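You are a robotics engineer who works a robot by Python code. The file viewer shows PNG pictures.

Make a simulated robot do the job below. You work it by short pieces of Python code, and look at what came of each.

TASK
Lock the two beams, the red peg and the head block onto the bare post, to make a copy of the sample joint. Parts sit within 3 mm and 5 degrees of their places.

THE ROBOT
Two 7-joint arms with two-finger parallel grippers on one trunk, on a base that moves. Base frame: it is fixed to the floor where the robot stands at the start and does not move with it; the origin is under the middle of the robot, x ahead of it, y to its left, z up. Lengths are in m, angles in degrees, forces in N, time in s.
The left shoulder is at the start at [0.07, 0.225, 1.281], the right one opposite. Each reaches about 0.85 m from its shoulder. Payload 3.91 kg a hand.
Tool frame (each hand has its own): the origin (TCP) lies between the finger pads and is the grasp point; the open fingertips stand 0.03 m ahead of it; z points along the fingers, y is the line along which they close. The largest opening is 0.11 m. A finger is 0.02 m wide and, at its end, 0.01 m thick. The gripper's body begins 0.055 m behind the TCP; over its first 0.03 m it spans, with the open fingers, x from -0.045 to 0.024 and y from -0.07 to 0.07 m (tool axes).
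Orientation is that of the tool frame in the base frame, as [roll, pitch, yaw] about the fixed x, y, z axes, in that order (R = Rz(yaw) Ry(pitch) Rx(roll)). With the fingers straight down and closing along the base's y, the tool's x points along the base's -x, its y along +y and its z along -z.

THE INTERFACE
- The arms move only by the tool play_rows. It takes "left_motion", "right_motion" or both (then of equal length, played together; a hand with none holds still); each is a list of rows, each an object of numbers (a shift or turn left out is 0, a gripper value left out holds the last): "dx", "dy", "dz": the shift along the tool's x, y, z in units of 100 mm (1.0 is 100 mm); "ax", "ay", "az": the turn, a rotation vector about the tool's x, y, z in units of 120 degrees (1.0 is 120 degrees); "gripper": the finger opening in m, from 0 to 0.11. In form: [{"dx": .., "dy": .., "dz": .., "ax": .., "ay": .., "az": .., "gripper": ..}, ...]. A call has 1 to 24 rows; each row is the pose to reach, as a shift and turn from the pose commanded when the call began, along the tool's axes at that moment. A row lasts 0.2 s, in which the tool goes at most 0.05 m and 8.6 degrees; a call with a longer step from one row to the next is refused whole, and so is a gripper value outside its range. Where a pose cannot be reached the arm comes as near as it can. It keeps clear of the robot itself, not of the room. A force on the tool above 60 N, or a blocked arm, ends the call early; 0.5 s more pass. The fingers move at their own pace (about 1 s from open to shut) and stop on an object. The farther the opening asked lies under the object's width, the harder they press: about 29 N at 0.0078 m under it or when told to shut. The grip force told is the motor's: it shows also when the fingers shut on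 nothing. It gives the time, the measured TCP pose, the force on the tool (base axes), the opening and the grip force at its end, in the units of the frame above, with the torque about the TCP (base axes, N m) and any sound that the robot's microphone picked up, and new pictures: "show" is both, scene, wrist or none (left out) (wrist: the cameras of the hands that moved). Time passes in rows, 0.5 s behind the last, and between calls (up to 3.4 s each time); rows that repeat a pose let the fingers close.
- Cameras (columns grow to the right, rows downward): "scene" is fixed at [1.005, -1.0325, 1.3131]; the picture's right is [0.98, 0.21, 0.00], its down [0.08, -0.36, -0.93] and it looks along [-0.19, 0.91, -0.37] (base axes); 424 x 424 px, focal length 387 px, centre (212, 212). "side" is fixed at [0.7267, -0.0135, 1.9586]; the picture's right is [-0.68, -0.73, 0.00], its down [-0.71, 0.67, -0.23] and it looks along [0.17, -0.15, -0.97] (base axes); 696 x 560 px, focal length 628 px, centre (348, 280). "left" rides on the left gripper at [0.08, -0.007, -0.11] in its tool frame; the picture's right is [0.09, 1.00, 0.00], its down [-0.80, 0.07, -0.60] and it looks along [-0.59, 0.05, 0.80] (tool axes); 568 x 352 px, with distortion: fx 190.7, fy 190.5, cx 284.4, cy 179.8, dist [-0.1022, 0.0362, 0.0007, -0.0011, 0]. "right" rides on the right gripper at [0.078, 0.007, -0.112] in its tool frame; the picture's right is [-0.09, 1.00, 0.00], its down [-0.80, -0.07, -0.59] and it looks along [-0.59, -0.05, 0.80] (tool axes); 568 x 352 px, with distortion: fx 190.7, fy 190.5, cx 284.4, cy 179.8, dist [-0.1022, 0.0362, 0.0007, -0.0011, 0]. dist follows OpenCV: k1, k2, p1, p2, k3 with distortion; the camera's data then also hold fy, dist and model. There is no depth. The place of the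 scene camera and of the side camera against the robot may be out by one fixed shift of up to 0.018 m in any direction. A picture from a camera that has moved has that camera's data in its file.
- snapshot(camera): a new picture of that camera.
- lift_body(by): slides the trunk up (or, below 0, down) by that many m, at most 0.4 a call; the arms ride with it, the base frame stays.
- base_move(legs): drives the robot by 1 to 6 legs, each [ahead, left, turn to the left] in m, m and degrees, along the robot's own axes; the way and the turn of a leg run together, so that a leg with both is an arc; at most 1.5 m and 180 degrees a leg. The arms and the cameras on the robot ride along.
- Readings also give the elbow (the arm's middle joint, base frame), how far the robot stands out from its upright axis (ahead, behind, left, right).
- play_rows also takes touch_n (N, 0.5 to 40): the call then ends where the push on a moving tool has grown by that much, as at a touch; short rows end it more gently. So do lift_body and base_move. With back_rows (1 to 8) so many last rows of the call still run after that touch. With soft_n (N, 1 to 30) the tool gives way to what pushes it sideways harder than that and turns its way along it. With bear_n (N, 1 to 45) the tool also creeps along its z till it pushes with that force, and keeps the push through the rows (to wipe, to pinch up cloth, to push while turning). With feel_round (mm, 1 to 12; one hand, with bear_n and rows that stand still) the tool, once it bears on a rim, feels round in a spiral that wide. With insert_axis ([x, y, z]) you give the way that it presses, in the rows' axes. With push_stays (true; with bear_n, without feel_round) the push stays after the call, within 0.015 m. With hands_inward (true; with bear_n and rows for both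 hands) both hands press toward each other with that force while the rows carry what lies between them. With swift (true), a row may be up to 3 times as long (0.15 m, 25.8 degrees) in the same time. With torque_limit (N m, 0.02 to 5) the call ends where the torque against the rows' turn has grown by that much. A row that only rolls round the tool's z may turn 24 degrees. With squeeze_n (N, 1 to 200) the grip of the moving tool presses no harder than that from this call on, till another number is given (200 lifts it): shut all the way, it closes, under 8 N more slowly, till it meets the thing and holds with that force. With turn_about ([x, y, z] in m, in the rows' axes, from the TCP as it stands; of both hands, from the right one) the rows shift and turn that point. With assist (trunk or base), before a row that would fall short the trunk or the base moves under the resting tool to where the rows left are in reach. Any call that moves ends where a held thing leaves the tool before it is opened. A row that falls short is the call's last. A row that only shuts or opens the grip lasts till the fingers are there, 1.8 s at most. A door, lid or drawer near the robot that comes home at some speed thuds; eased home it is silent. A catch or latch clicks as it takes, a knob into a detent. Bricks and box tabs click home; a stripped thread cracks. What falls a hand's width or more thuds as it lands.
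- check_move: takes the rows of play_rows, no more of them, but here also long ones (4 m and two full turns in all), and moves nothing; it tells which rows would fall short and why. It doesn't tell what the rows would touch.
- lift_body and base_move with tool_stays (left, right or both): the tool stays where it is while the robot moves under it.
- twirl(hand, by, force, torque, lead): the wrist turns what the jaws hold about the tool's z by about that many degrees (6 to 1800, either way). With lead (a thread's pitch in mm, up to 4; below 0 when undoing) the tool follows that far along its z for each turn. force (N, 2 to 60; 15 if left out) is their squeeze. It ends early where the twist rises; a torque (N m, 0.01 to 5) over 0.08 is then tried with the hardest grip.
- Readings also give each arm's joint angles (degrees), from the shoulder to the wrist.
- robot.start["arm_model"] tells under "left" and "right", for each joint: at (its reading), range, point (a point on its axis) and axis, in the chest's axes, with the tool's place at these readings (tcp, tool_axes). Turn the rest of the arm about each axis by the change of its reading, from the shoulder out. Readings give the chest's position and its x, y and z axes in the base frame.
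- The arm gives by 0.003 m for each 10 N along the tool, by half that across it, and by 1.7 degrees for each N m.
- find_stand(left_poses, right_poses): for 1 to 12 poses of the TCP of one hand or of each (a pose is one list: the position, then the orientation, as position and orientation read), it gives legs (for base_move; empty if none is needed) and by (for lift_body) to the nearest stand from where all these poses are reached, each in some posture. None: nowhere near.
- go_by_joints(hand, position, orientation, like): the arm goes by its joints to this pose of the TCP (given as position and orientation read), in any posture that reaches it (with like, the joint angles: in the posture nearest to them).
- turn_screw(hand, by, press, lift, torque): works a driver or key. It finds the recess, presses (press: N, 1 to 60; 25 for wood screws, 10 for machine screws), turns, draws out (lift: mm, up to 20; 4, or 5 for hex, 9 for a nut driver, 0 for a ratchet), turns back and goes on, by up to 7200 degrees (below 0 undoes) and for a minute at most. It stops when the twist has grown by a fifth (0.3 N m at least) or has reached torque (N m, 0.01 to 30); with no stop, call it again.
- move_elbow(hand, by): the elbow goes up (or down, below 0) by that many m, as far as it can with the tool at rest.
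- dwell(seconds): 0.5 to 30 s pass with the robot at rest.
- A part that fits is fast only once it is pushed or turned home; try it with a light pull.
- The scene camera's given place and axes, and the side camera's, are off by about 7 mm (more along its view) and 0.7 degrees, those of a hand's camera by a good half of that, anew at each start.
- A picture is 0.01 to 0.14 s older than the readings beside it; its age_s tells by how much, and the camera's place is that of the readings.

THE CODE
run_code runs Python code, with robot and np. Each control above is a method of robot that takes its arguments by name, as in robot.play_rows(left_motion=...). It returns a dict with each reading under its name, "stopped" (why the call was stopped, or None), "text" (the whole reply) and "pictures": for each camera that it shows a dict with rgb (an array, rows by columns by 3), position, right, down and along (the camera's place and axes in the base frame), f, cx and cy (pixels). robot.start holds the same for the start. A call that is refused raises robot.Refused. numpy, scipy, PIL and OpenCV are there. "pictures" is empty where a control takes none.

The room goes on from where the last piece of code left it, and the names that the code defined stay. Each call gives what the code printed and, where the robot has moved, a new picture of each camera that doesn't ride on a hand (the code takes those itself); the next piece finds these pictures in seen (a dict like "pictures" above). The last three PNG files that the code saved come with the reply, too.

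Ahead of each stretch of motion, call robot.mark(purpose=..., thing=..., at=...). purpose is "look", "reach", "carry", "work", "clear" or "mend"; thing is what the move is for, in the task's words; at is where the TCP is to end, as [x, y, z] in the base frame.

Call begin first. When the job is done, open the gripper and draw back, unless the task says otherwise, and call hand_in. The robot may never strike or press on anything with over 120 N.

Request:
begin()

```text
The code runs in /workdir/runs/start0.
time: 0.0
left_position: [0.5404, 0.1132, 1.2303]
left_orientation: [180.0, -0.2, 180.0]
left_ft_force: [-0.1, 0.5, -0.3]
left_ft_torque: [0.03, -0.01, -0.01]
left_grip_width: 0.1101
left_grasp_force: 0.0
left_joint angles: [134.8, 13.7, -123.3, 75.7, -83.7, 46.3, 141.5]
left_elbow: [0.2865, 0.2788, 1.4798]
right_position: [0.4539, -0.2498, 1.2636]
right_orientation: [179.9, 0.0, -180.0]
right_ft_force: [0.3, -0.5, 0.8]
right_ft_torque: [0.0, 0.0, 0.0]
right_grip_width: 0.1098
right_grasp_force: 0.0
right_joint angles: [-21.6, 146.2, 40.7, 100.8, -81.9, 50.2, 136.0]
right_elbow: [0.1772, -0.3809, 1.5142]
trunk travel left (down, up): [-0.776, 0.164]
robot x, y, heading: [-0.0027, -0.0035, 0.1]
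stands out: [0.593, 0.265, 0.358, 0.462]
chest position: [0.0055, 0.0009, 1.2801]
chest axes: [[1.0, 0.0, -0.0041], [0.0, 1.0, 0.0007], [0.0041, -0.0007, 1.0]]
at 0 s; pictures: scene, side
```

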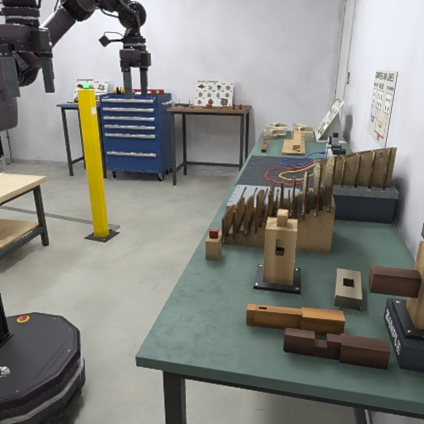

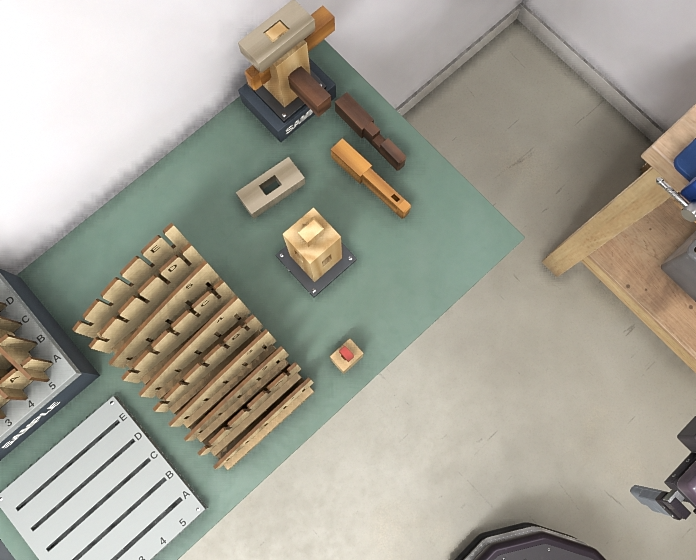

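```python
from PIL import Image
import cv2
print(robot.start.keys())
print(robot.start['arm_model'])
P=robot.start['pictures']
for k,v in P.items():
    print(k,{a:(b if a!='rgb' else b.shape) for a,b in v.items()})
def crop(img,box,s,name):
    im=Image.fromarray(img).crop(box); im=im.resize((int(im.width*s),int(im.height*s)),Image.BICUBIC); im.save(name)
crop(P['side']['rgb'],(210,0,440,310),4,'a.png')
crop(P['scene']['rgb'],(190,190,424,390),5,'b.png')
r=robot.snapshot(camera='right'); print(r.keys()); 
l=robot.snapshot(camera='left')
Image.fromarray(np.vstack([r['pictures']['right']['rgb'],l['pictures']['left']['rgb']])).resize((1136,1408)).save('c.png')
```

```text
dict_keys(['stopped', 'text', 'time', 'left_position', 'left_orientation', 'left_ft_force', 'left_ft_torque', 'left_grip_width', 'left_grasp_force', 'left_joint angles', 'left_elbow', 'right_position', 'right_orientation', 'right_ft_force', 'right_ft_torque', 'right_grip_width', 'right_grasp_force', 'right_joint angles', 'right_elbow', 'trunk travel left (down, up)', 'robot x, y, heading', 'stands out', 'chest position', 'chest axes', 'pictures', 'arm_model'])
{'left': {'at': [134.78, 13.68, -123.26, 75.74, -83.71, 46.31, 141.54], 'range': [[-66.0, 170.0], [-23.0, 147.0], [-147.0, 147.0], [2.0, 144.0], [-84.0, 84.0], [-115.0, 115.0], [-172.0, 172.0]], 'point': [[0.0647, 0.1559, 0.0004], [0.0647, 0.2259, 0.0003], [0.1265, 0.2472, 0.0622], [0.2813, 0.2807, 0.2015], [0.486, 0.0815, 0.196], [0.5289, 0.1152, 0.1445], [0.5293, 0.1152, 0.0895]], 'axis': [[0.0, -1.0, 0.0007], [-0.7074, 0.0005, 0.7069], [-0.6868, -0.237, -0.6871], [0.4998, 0.5325, -0.6832], [-0.5356, -0.4298, -0.7269], [-0.6218, 0.7832, -0.0049], [-0.0073, 0.0005, 1.0]], 'slides': [False, False, False, False, False, False, False], 'tcp': [0.5303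, 0.1151, -0.0455], 'tool_axes': [[-1.0, 0.0002, -0.0073], [0.0002, 1.0, -0.0005], [0.0073, -0.0005, -1.0]]}, 'right': {'at': [-21.58, 146.17, 40.68, 100.82, -81.89, 50.19, 135.95], 'range': [[-66.0, 170.0], [-23.0, 147.0], [-147.0, 147.0], [2.0, 144.0], [-84.0, 84.0], [-115.0, 115.0], [-172.0, 172.0]], 'point': [[0.0647, -0.1541, 0.0006], [0.0647, -0.2241, 0.0006], [0.0919, -0.2742, 0.0703], [0.1722, -0.3801, 0.2341], [0.3998, -0.2077, 0.2254], [0.4416, -0.2478, 0.1777], [0.442, -0.2478, 0.1227]], 'axis': [[0.0, -1.0, 0.0007], [-0.9314, 0.0003, 0.3639], [0.3023, -0.5562, 0.7741], [-0.4535, 0.6304, 0.63], [0.4543, -0.4446, 0.772], [0.6952, 0.7188, 0.0049], [0.0077, -0.0005, -1.0]], 'slides': [False, False, False, False, False, False, False], 'tcp': [0.443, -0.2479, -0.0123], 'tool_axes': [[-1.0, -0.0001, -0.0077], [-0.0001, 1.0, -0.0005], [0.0077, -0.0005, -1.0]]}}
scene {'position': array([ 1.005 , -1.0325,  1.3131]), 'right': array([0.9784, 0.2066, 0.    ]), 'down': array([ 0.0762, -0.3609, -0.9295]), 'along': array([-0.192 ,  0.9094, -0.3689]), 'f': 386.9, 'cx': 212.0, 'cy': 212.0, 'age_s': 0.084, 'rgb': (424, 424, 3)}
right {'position': array([ 0.374 , -0.2429,  1.3752]), 'right': array([0.087 , 0.9962, 0.0019]), 'down': array([ 0.8014, -0.0712,  0.5939]), 'along': array([ 0.5917, -0.0502, -0.8046]), 'f': 190.7, 'cx': 284.4, 'cy': 179.8, 'fy': 190.5, 'dist': array([-0.1022,  0.0362,  0.0007, -0.0011,  0.    ]), 'model': 'radial', 'age_s': 0.046, 'rgb': (352, 568, 3)}
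left {'position': array([0.4611, 0.1067, 1.3403]), 'right': array([-0.0884,  0.996 ,  0.0027]), 'down': array([0.8014, 0.0695, 0.5941]), 'along': array([ 0.5915,  0.0547, -0.8044]), 'f': 190.7, 'cx': 284.4, 'cy': 179.8, 'fy': 190.5, 'dist': array([-0.1022,  0.0362,  0.0007, -0.0011,  0.    ]), 'model': 'radial', 'age_s': 0.041, 'rgb': (352, 568, 3)}
side {'position': array([ 0.7267, -0.0135,  1.9586]), 'right': array([-0.6829, -0.7305,  0.    ]), 'down': array([-0.7116,  0.6652, -0.2262]), 'along': array([ 0.1652, -0.1544, -0.9741]), 'f': 628.4, 'cx': 348.0, 'cy': 280.0, 'age_s': 0.078, 'rgb': (560, 696, 3)}
dict_keys(['stopped', 'text', 'taken', 'pictures'])
at 0 s; pictures: a.png, b.png, c.png
```

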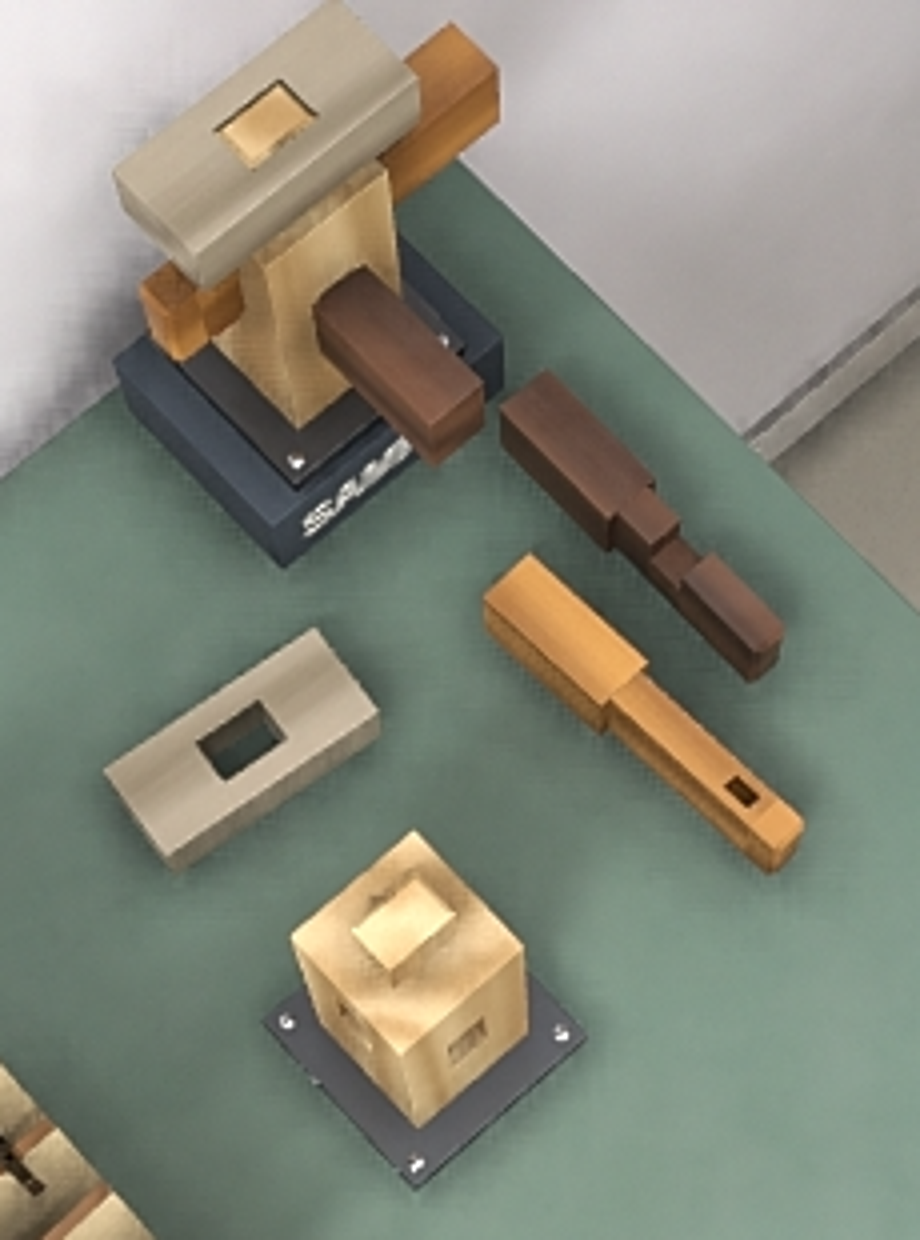

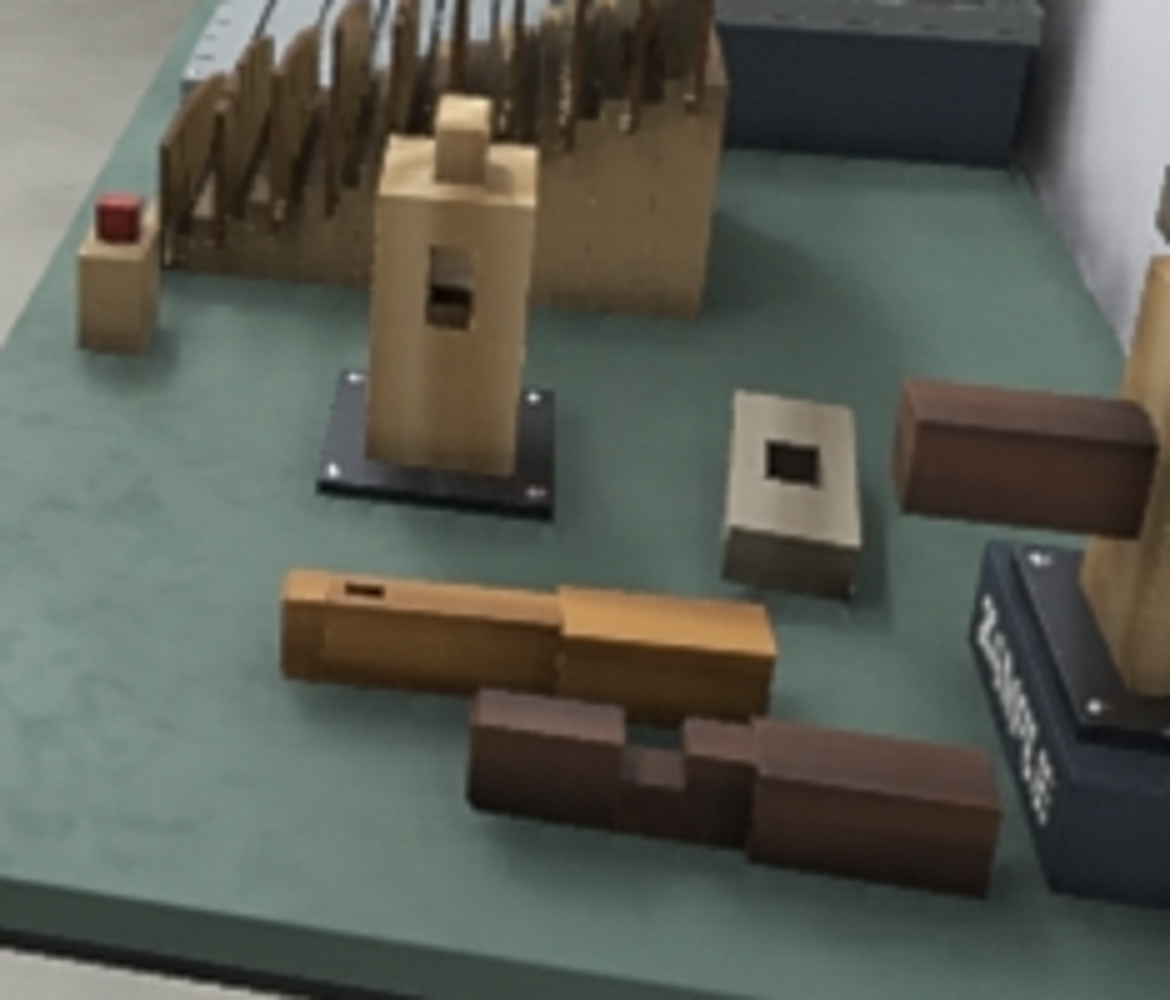

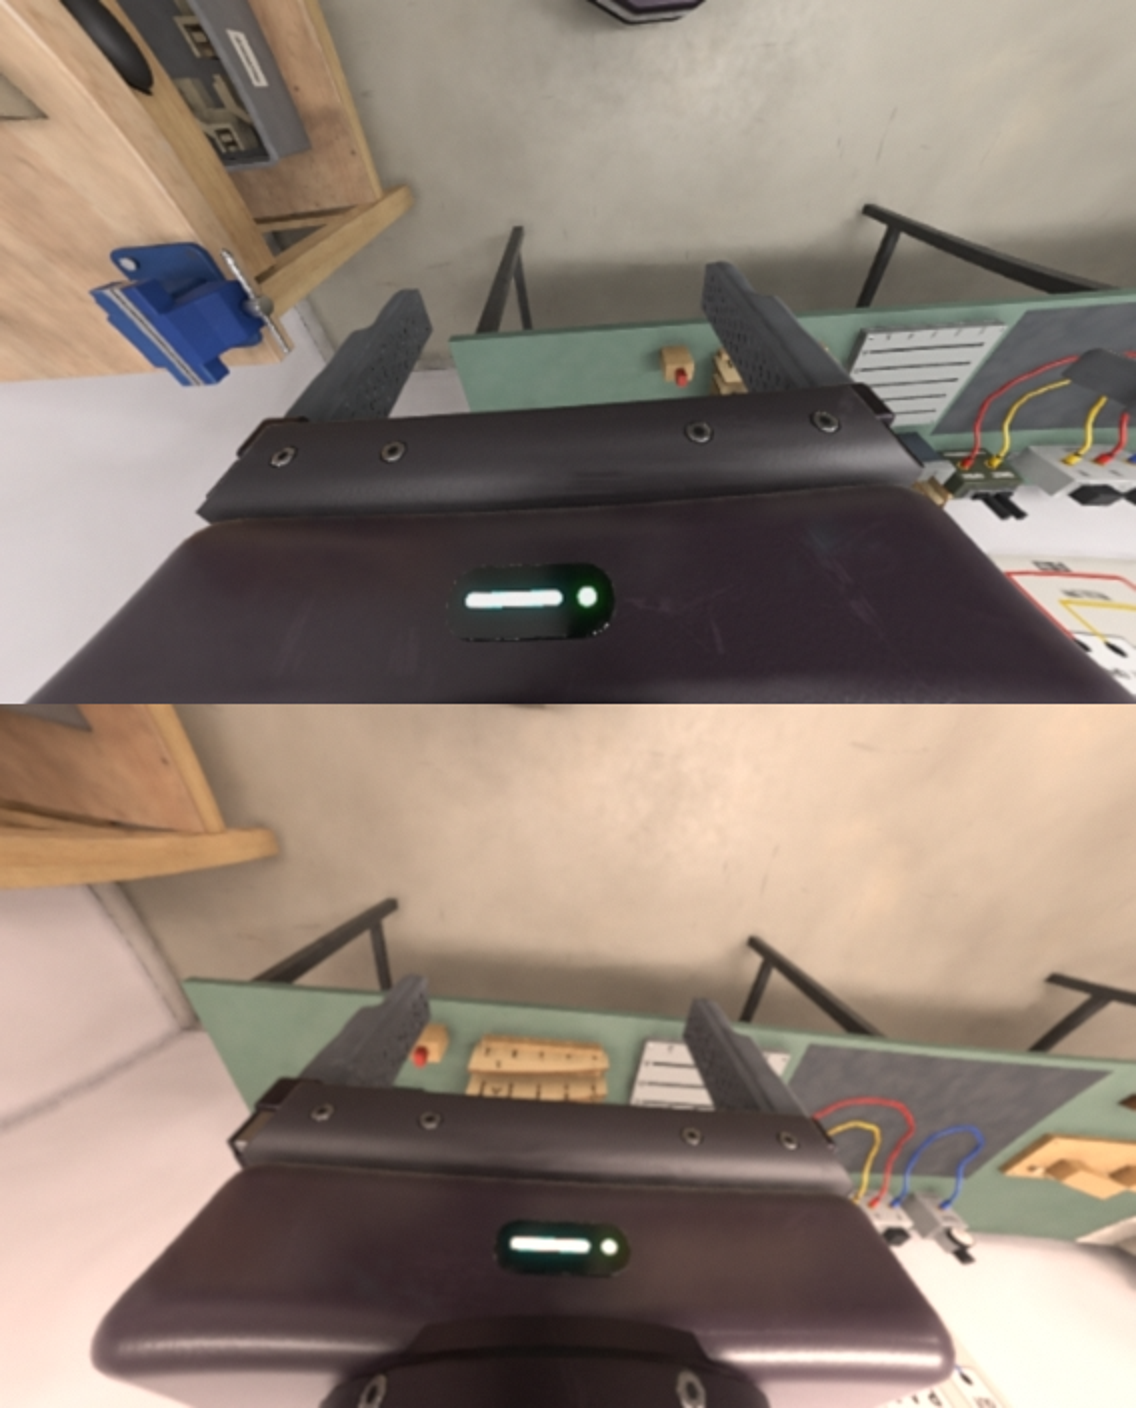

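```python
def avg(cam,n=8):
    ims=[];
    for i in range(n):
        p=robot.snapshot(camera=cam)['pictures'][cam]; ims.append(p['rgb'].astype(float))
    p=dict(p); p['rgb']=np.clip(np.mean(ims,0)+.5,0,255).astype(np.uint8); return p
SC=avg('scene'); SD=avg('side')
from PIL import ImageDraw
def cropg(img,box,s,name=None,step=10,gam=1.0,grid=True):
    a=(255*(img/255.)**gam).astype(np.uint8)
    im=Image.fromarray(a).crop(box); im=im.resize((int(im.width*s),int(im.height*s)),Image.BICUBIC)
    d=ImageDraw.Draw(im)
    if grid:
        for x in range((box[0]//step+1)*step,box[2],step):
            X=(x-box[0])*s; d.line([(X,0),(X,8)],fill=(255,255,0)); d.text((X+2,8),str(x),fill=(255,255,0))
            for y in range((box[1]//step+1)*step,box[3],step):
                Y=(y-box[1])*s; d.ellipse([X-1,Y-1,X+1,Y+1],fill=(0,255,255))
        for y in range((box[1]//step+1)*step,box[3],step):
            Y=(y-box[1])*s; d.line([(0,Y),(8,Y)],fill=(255,255,0)); d.text((10,Y-5),str(y),fill=(255,255,0))
    if name: im.save(name)
    return im
cropg(SD['rgb'],(230,0,350,150),8,'a.png',gam=.8)
cropg(SD['rgb'],(265,195,375,380),7,'b.png',gam=1)
cropg(SC['rgb'],(324,215,424,380),8,'c.png',gam=.7)
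```

```text
at 0 s; pictures: a.png, b.png, c.png
```

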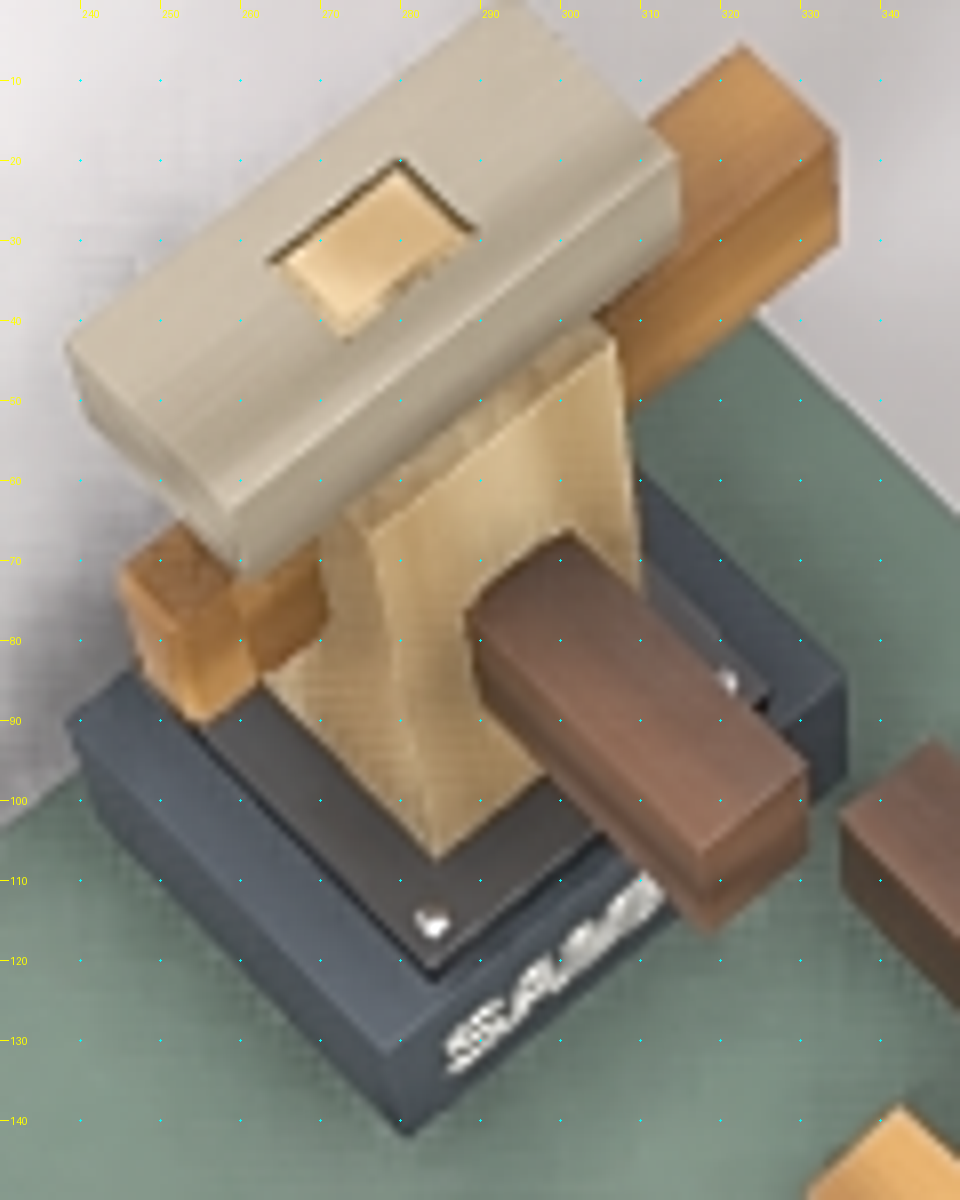

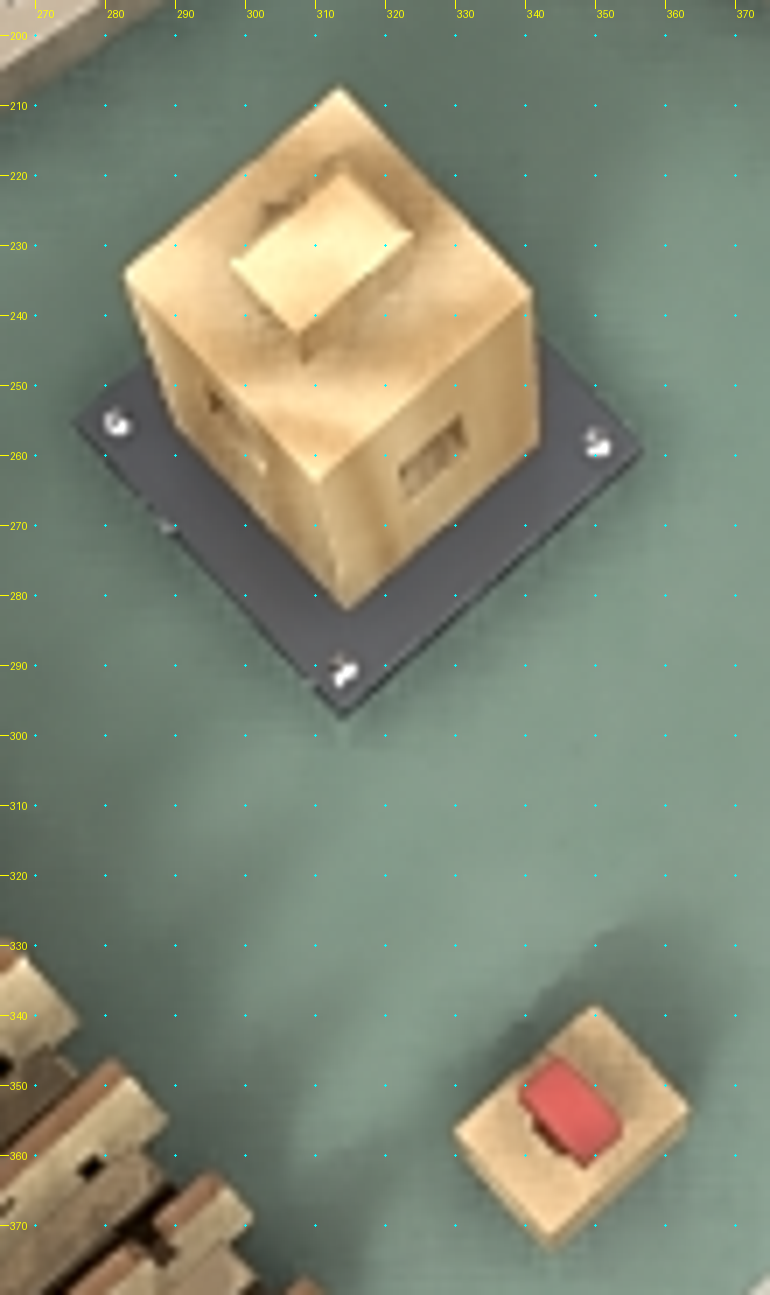

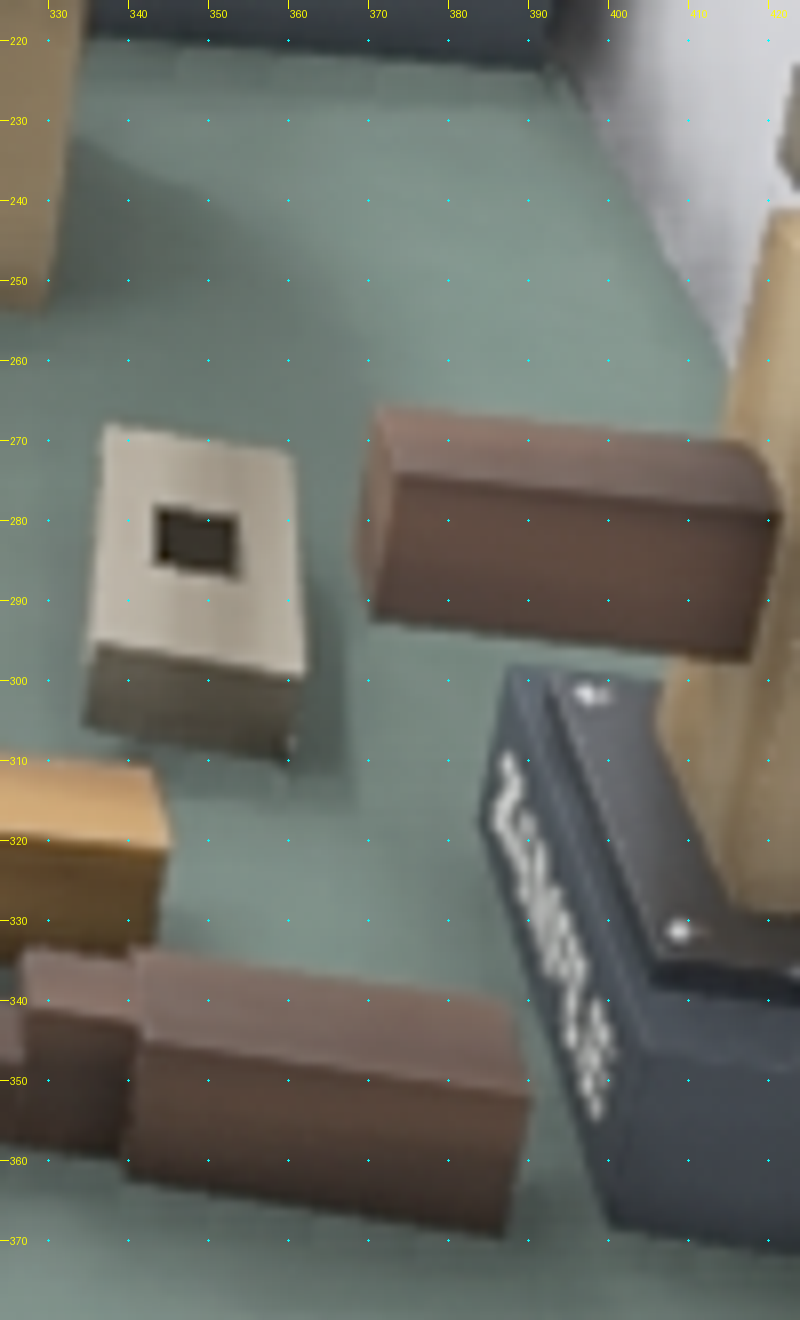

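```python
cropg(SC['rgb'],(198,200,318,300),9,'a.png',gam=.8)
cropg(SC['rgb'],(240,295,395,375),8,'b.png',gam=.6)
cropg(SD['rgb'],(325,85,420,225),9,'c.png',gam=.7)
```

```text
at 0 s; pictures: a.png, b.png, c.png
```

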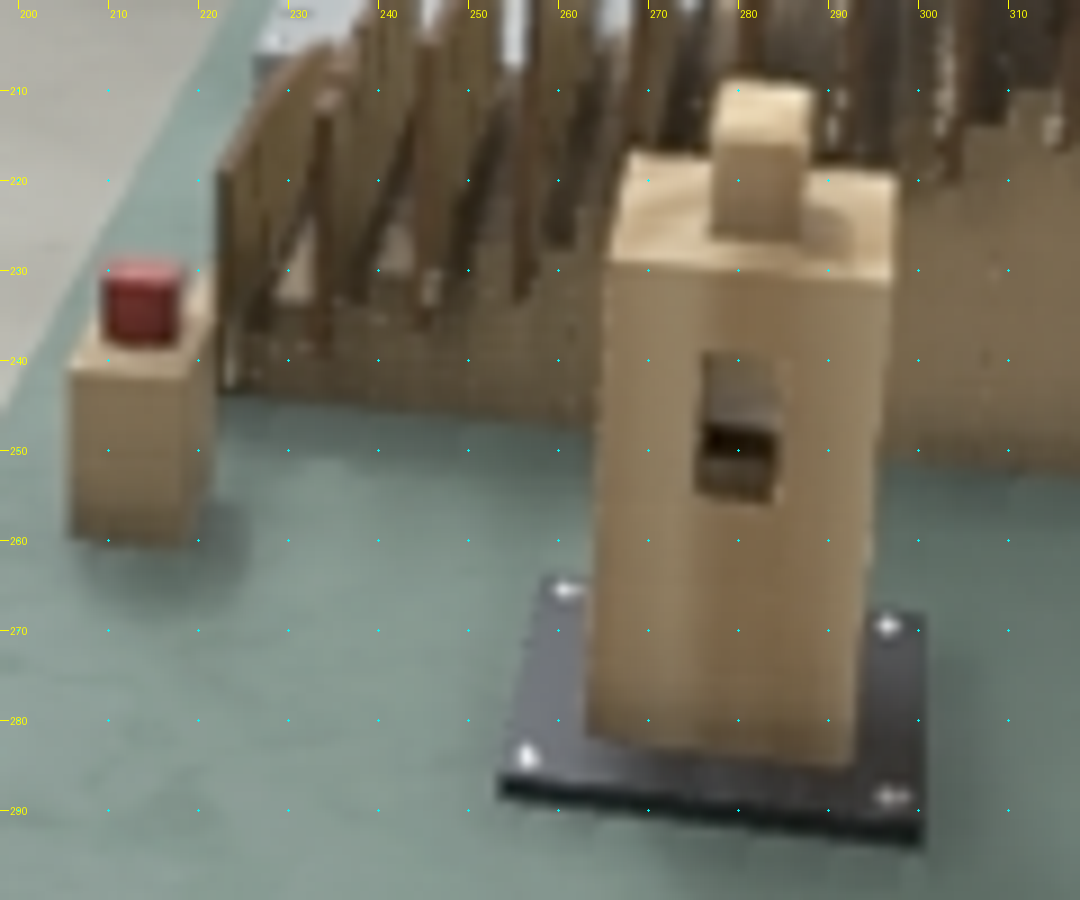

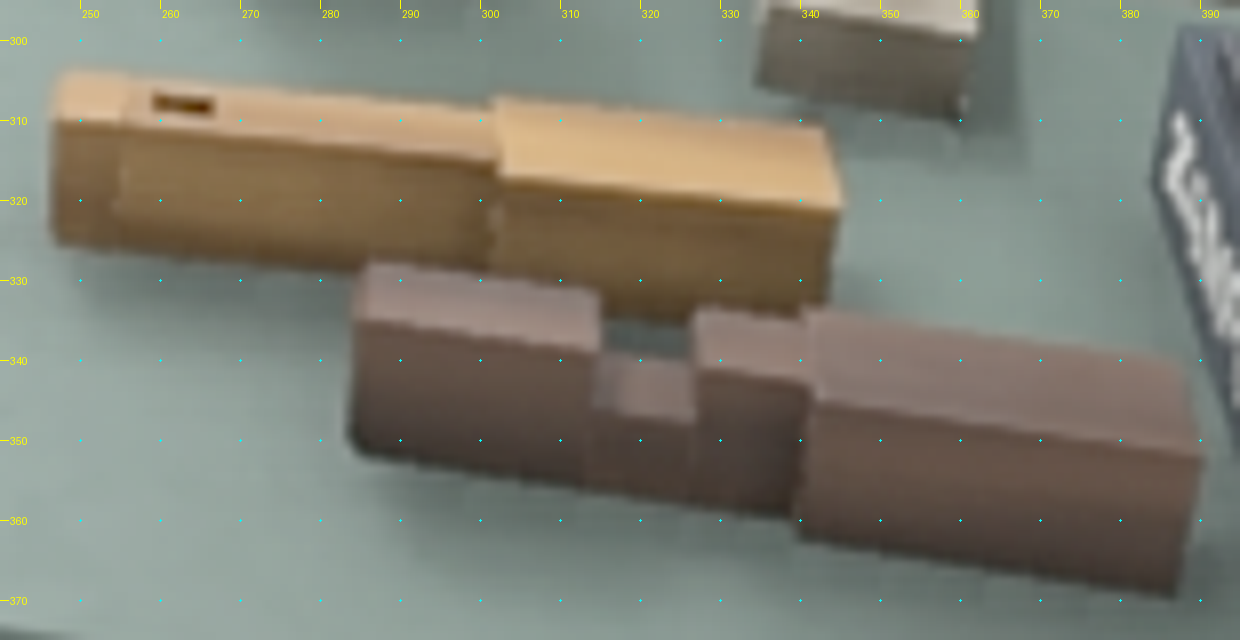

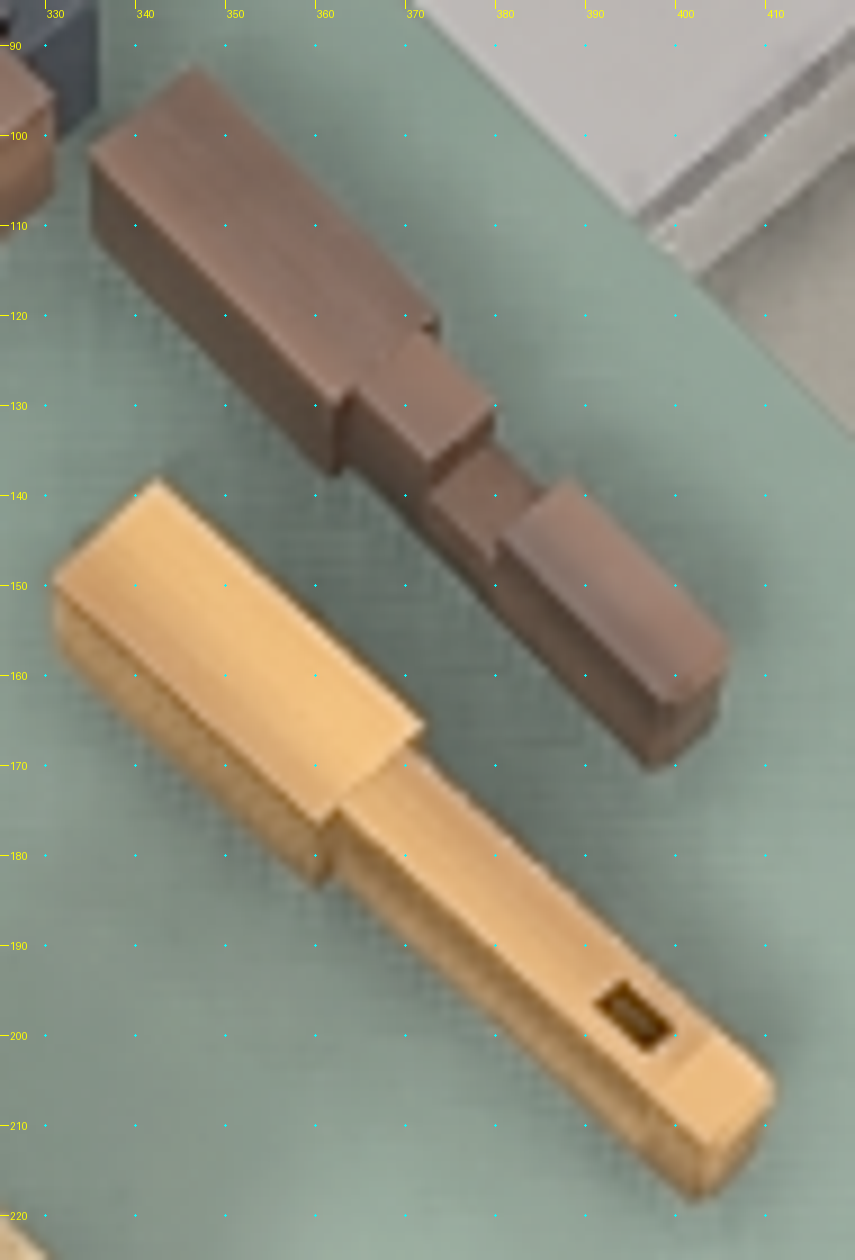

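```python
np.set_printoptions(precision=4,suppress=True,linewidth=150)
from scipy.spatial.transform import Rotation as Rot
from scipy.optimize import least_squares
def Kof(p): return np.array([[p['f'],0,p['cx']],[0,p.get('fy',p['f']),p['cy']],[0,0,1.]])
def Rc(p): return np.array([p['right'],p['down'],p['along']]).T
def ray(p,uv):
    if 'dist' in p:
        n=cv2.undistortPointsIter(np.array([[uv]],float),Kof(p),np.array(p['dist']),None,None,(3,100,1e-10))[0,0]
    else: n=[(uv[0]-p['cx'])/p['f'],(uv[1]-p['cy'])/p['f']]
    d=Rc(p)@np.array([n[0],n[1],1.]); return np.array(p['position']),d/np.linalg.norm(d)
def proj(p,X):
    X=np.atleast_2d(X); c=(X-p['position'])@Rc(p); x=c[:,0]/c[:,2]; y=c[:,1]/c[:,2]
    if 'dist' in p:
        k1,k2,p1,p2,k3=p['dist']; r2=x*x+y*y; s=1+k1*r2+k2*r2**2+k3*r2**3
        x,y=x*s+2*p1*x*y+p2*(r2+2*x*x), y*s+p1*(r2+2*y*y)+2*p2*x*y
    return np.c_[p['f']*x+p['cx'],p.get('fy',p['f'])*y+p['cy']]
def tri(*obs):
    A=np.zeros((3,3));b=np.zeros(3);L=[]
    for p,uv in obs:
        o,d=ray(p,uv);M=np.eye(3)-np.outer(d,d);A+=M;b+=M@o;L.append((M,o))
    X=np.linalg.solve(A,b); return X,np.array([np.linalg.norm(M@(X-o)) for M,o in L])
def onz(p,uv,z):
    o,d=ray(p,uv); return o+d*(z-o[2])/d[2]
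pts={
'post -x-y':((265.7,228.8),(341,236.5)),
'post +x-y':((297,231),(313.4,207.3)),
'post +x+y':((297.6,219.3),(282.7,233.8)),
'post -x+y':((268,217),(310,263.7)),
'ten -x-y':((277.2,215.3),(324,228.5)),
'ten +x-y':((287.7,216),(314,219.3)),
'ten +x+y':((288,209.7),(297.8,232.5)),
'ten -x+y':((278,209.2),(307.5,242.5)),
'scr -x-y':((256.6,284),(350.3,258)),
'scr -x+y':((260.7,265.4),(314.1,290.7)),
'scr +x+y':((296.6,269.4),(281.7,255.4)),
'or +x-y':((345.3,321),(342.4,138)),
'or +x+y':((342.8,311),(330.8,149.3)),
'or sh -y':((302.7,317),(372.3,165.5)),
'or sh +y':((301.7,306.8),(360.3,176.5)),
'dk +x-y':((390.3,352),(346.8,92.2)),
'dk +x+y':((387,340),(335,101.7)),
'dk sh -y':((342,345),(374,120)),
'dk sh +y':((340.3,333.2),(362,130)),
'peg':((213.7,230),(346.4,353.7)),
's dk -x-y':((373.5,274.3),(331,95.6)),
's dk -x+y':((370.7,265.6),(317.8,106.5)),
's dk sh -y':((421.6,279),(301.3,66.3)),
's scr -x-y':((408.8,331.3),(321,85)),
's scr -x+y':((397.3,301.6),(284,115.3)),
'hd +x+y':((360.3,271.6),(236.2,193)),
'hd -x+y':((337,268),(252,215)),
'hd -x-y':((335.5,295),(305,177.5)),
'hd +x-y':((362.2,299.3),(289,157)),
'tablecorner':((136.5,356.5),(524.5,237)),
}
T={}
for k,(a,b) in pts.items():
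    T[k],e=tri((SC,a),(SD,b)); print(k,T[k],e)
```

```text
post -x-y [ 0.9591 -0.2158  0.951 ] [0.001 0.001]
post +x-y [ 1.0288 -0.2164  0.9523] [0.0006 0.0006]
post +x+y [ 1.0295 -0.1474  0.9525] [0.0003 0.0003]
post -x+y [ 0.9593 -0.1461  0.9522] [0.0012 0.0012]
ten -x-y [ 0.982  -0.199   0.9795] [0.0004 0.0004]
ten +x-y [ 1.0053 -0.1977  0.9792] [0.0001 0.0001]
ten +x+y [ 1.0054 -0.1629  0.9814] [0.0006 0.0006]
ten -x+y [ 0.9821 -0.1632  0.9809] [0.0007 0.0007]
scr -x-y [ 0.9471 -0.2282  0.8105] [0.0025 0.0025]
scr -x+y [ 0.9478 -0.1355  0.81  ] [0.0019 0.0019]
scr +x+y [ 1.04   -0.1367  0.8099] [0.0021 0.0021]
or +x-y [ 1.1293 -0.3747  0.8408] [0.0004 0.0004]
or +x+y [ 1.1276 -0.3424  0.8408] [0.0006 0.0006]
or sh -y [ 1.0489 -0.3778  0.8401] [0.0003 0.0003]
or sh +y [ 1.0474 -0.3454  0.8413] [0.0001 0.0001]
dk +x-y [ 1.1956 -0.4475  0.8406] [0.0012 0.0012]
dk +x+y [ 1.1962 -0.4165  0.841 ] [0.0012 0.0012]
dk sh -y [ 1.116  -0.4456  0.8401] [0.001 0.001]
dk sh +y [ 1.1161 -0.4138  0.8407] [0.0008 0.0008]
peg [ 0.8142 -0.0943  0.8808] [0.0025 0.0025]
s dk -x-y [ 1.1633 -0.3796  0.9515] [0.0011 0.0011]
s dk -x+y [ 1.1634 -0.3482  0.952 ] [0.001 0.001]
s dk sh -y [ 1.2425 -0.3801  0.9518] [0.0017 0.0017]
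s scr -x-y [ 1.2305 -0.4128  0.8632] [0.0004 0.0004]
s scr -x+y [ 1.232  -0.3184  0.8619] [0.0002 0.0002]
hd +x+y [ 1.1882 -0.153   0.8302] [0.0004 0.0004]
hd -x+y [ 1.1344 -0.146   0.8299] [0.0003 0.0003]
hd -x-y [ 1.1213 -0.2698  0.8305] [0.0002 0.0002]
hd +x-y [ 1.175  -0.2756  0.8305] [0.001 0.001]
tablecorner [ 0.7519 -0.5044  0.7985] [0.0017 0.0017]
at 0 s; pictures: none, as the robot has not moved
```

```python
def onp(p,uv,ax,val):
    o,d=ray(p,uv); return o+d*(val-o[ax])/d[ax]
print('y mortise -y face');
for uv in [(276,239.2),(285.2,239.8),(284,256),(275,255.3)]: print(onp(SC,uv,1,-0.216))
print('x mortise -x face')
for uv in [(321.6,261.7),(331.3,254),(331.8,259.3),(322.6,266.8)]: print(onp(SD,uv,0,0.959))
print('y mortise +y face')
for uv in [(294.2,250),(295.7,255),(302,259),(303.2,263.5)]: print(onp(SD,uv,1,-0.1465))
print('dark')
for uv in [(346.8,92.2),(335,101.7),(374,120),(362,130),(364.3,128),(372,121.8),(372.6,136.3),(380,130),(380.6,144.6),(388,138),(398.3,163),(406,156.3),(400.5,163),(405.5,158.7)]: print(uv,onz(SD,uv,.8405))
print('orange')
for uv in [(342.4,138),(330.8,149.3),(372.3,165.5),(360.3,176.5),(362.6,174.4),(370.2,167.5),(391,196.3),(394.5,193.7),(400,199),(397,202),(398,206.7),(405,200.3),(404.3,212.3),(411.3,205.8)]: print(uv,onz(SD,uv,.8405))
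print('peg')
for uv in [(338.8,351),(344.5,345.6),(354,356),(348.5,361.7)]: print(uv,onz(SD,uv,.881))
for uv in [(329.7,356.5),(350,338.3),(363.7,353.2),(343.5,372)]: print(uv,onz(SD,uv,.858))
for uv in [(213.7,231),(213.7,238.6),(212,241.5),(212,260.5)]: print(uv,onp(SC,uv,1,-0.101),onp(SC,uv,1,-0.118))
print('sample')
for uv in [(238,43),(258.6,63.7),(315,19.6),(263.5,32.8),(280,19.7),(289.6,29),(273,42.5)]: print('head',uv,onz(SD,uv,1.033))
for uv in [(322.8,5.3),(334.8,17),(244.6,71.7),(252,78.7),(259.3,73)]: print('or',uv,onz(SD,uv,.972))
for uv in [(276.3,67),(306.3,43)]: print('post',uv,onz(SD,uv,1.003))
cropg(SD['rgb'],(225,145,315,225),10,'a.png',gam=1)
cropg(SD['rgb'],(235,45,285,100),18,'b.png',gam=.7)
```

```text
y mortise -y face
[ 0.9829 -0.216   0.927 ]
[ 1.0037 -0.216   0.9275]
[ 1.0039 -0.216   0.8858]
[ 0.9831 -0.216   0.8853]
x mortise -x face
[ 0.959  -0.1684  0.9113]
[ 0.959  -0.1909  0.9054]
[ 0.959  -0.1909  0.8698]
[ 0.959  -0.1688  0.8747]
y mortise +y face
[ 1.0039 -0.1465  0.9222]
[ 1.004  -0.1465  0.8895]
[ 0.9848 -0.1465  0.9148]
[ 0.9849 -0.1465  0.8837]
dark
(346.8, 92.2) [ 1.1944 -0.4474  0.8405]
(335, 101.7) [ 1.1952 -0.4166  0.8405]
(374, 120) [ 1.1148 -0.4454  0.8405]
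(362, 130) [ 1.1154 -0.4139  0.8405]
(364.3, 128) [ 1.1154 -0.42    0.8405]
(372, 121.8) [ 1.1147 -0.4399  0.8405]
(372.6, 136.3) [ 1.0918 -0.4197  0.8405]
(380, 130) [ 1.0916 -0.4393  0.8405]
(380.6, 144.6) [ 1.0688 -0.419   0.8405]
(388, 138) [ 1.069  -0.439   0.8405]
(398.3, 163) [ 1.0183 -0.4175  0.8405]
(406, 156.3) [ 1.0181 -0.4378  0.8405]
(400.5, 163) [ 1.0154 -0.4205  0.8405]
(405.5, 158.7) [ 1.0152 -0.4337  0.8405]
orange
(342.4, 138) [ 1.129  -0.3747  0.8405]
(330.8, 149.3) [ 1.127  -0.3425  0.8405]
(372.3, 165.5) [ 1.0485 -0.3777  0.8405]
(360.3, 176.5) [ 1.0478 -0.3456  0.8405]
(362.6, 174.4) [ 1.0479 -0.3517  0.8405]
(370.2, 167.5) [ 1.0482 -0.3719  0.8405]
(391, 196.3) [ 0.9793 -0.3605  0.8405]
(394.5, 193.7) [ 0.9785 -0.369   0.8405]
(400, 199) [ 0.9638 -0.3692  0.8405]
(397, 202) [ 0.9634 -0.3609  0.8405]
(398, 206.7) [ 0.9554 -0.3558  0.8405]
(405, 200.3) [ 0.9556 -0.3742  0.8405]
(404.3, 212.3) [ 0.9394 -0.3567  0.8405]
(411.3, 205.8) [ 0.9396 -0.3753  0.8405]
peg
(338.8, 351) [ 0.8289 -0.0874  0.881 ]
(344.5, 345.6) [ 0.829  -0.1009  0.881 ]
(354, 356) [ 0.8048 -0.1006  0.881 ]
(348.5, 361.7) [ 0.8042 -0.0871  0.881 ]
(329.7, 356.5) [ 0.8349 -0.0708  0.858 ]
(350, 338.3) [ 0.834  -0.1186  0.858 ]
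(363.7, 353.2) [ 0.7985 -0.1182  0.858 ]
(343.5, 372) [ 0.7987 -0.0701  0.858 ]
(213.7, 231) [ 0.813  -0.101   0.8805] [ 0.8165 -0.118   0.8884]
(213.7, 238.6) [ 0.8131 -0.101   0.8578] [ 0.8166 -0.118   0.8661]
(212, 241.5) [ 0.8083 -0.101   0.8486] [ 0.8119 -0.118   0.8571]
(212, 260.5) [ 0.8083 -0.101   0.7899] [ 0.8119 -0.118   0.7994]
sample
head (238, 43) [ 1.3027 -0.3024  1.033 ]
head (258.6, 63.7) [ 1.2506 -0.3021  1.033 ]
head (315, 19.6) [ 1.2481 -0.4253  1.033 ]
head (263.5, 32.8) [ 1.2882 -0.3459  1.033 ]
head (280, 19.7) [ 1.288  -0.3824  1.033 ]
head (289.6, 29) [ 1.2639 -0.3824  1.033 ]
head (273, 42.5) [ 1.2638 -0.3454  1.033 ]
or (322.8, 5.3) [ 1.2945 -0.4823  0.972 ]
or (334.8, 17) [ 1.2622 -0.4818  0.972 ]
or (244.6, 71.7) [ 1.2901 -0.293   0.972 ]
or (252, 78.7) [ 1.2711 -0.2935  0.972 ]
or (259.3, 73) [ 1.2707 -0.3101  0.972 ]
post (276.3, 67) [ 1.2424 -0.3292  1.003 ]
post (306.3, 43) [ 1.2416 -0.3971  1.003 ]
at 0 s; pictures: a.png, b.png
```

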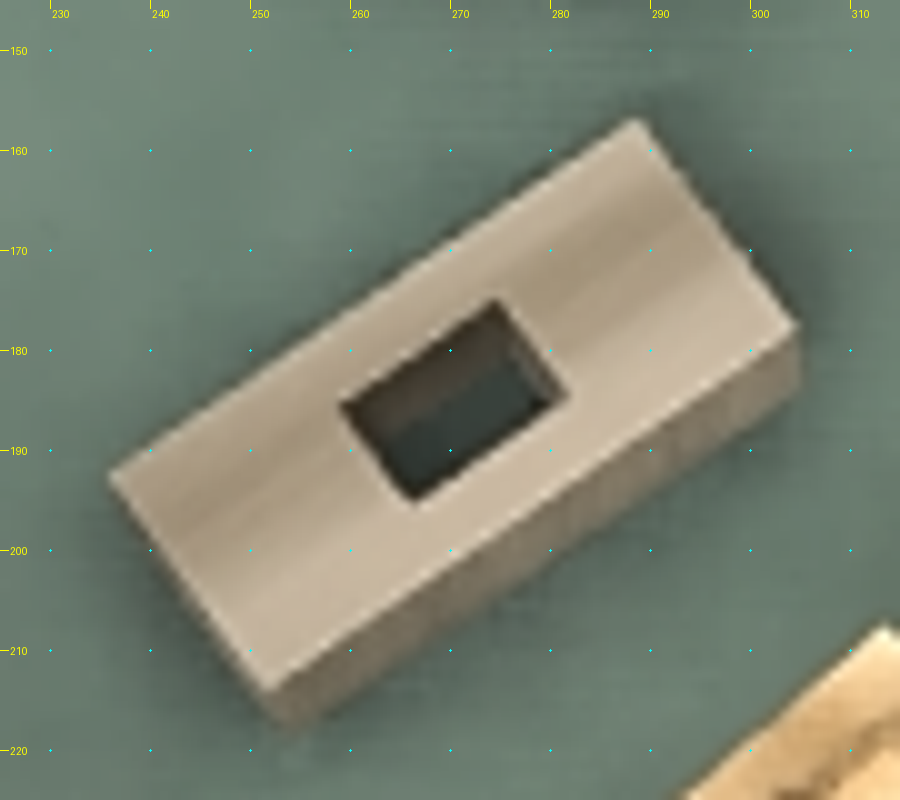

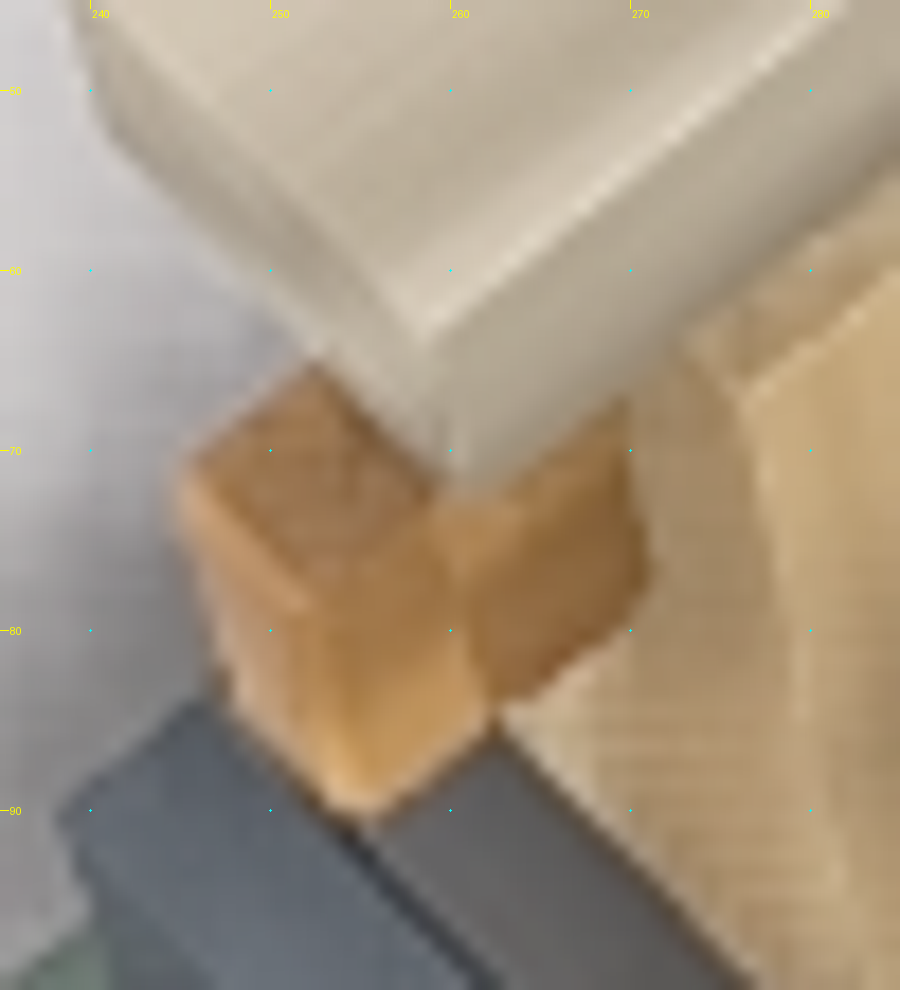

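```python
cropg(SC['rgb'],(0,0,170,110),7,'a.png',gam=.5)
RW=avg('right',4); LW=avg('left',4)
cropg(RW['rgb'],(0,100,568,352),2.4,'b.png',gam=.6,step=20)
cropg(SD['rgb'],(456,380,696,560),5,'c.png',gam=.6,step=20)
```

```text
at 0 s; pictures: a.png, b.png, c.png
```

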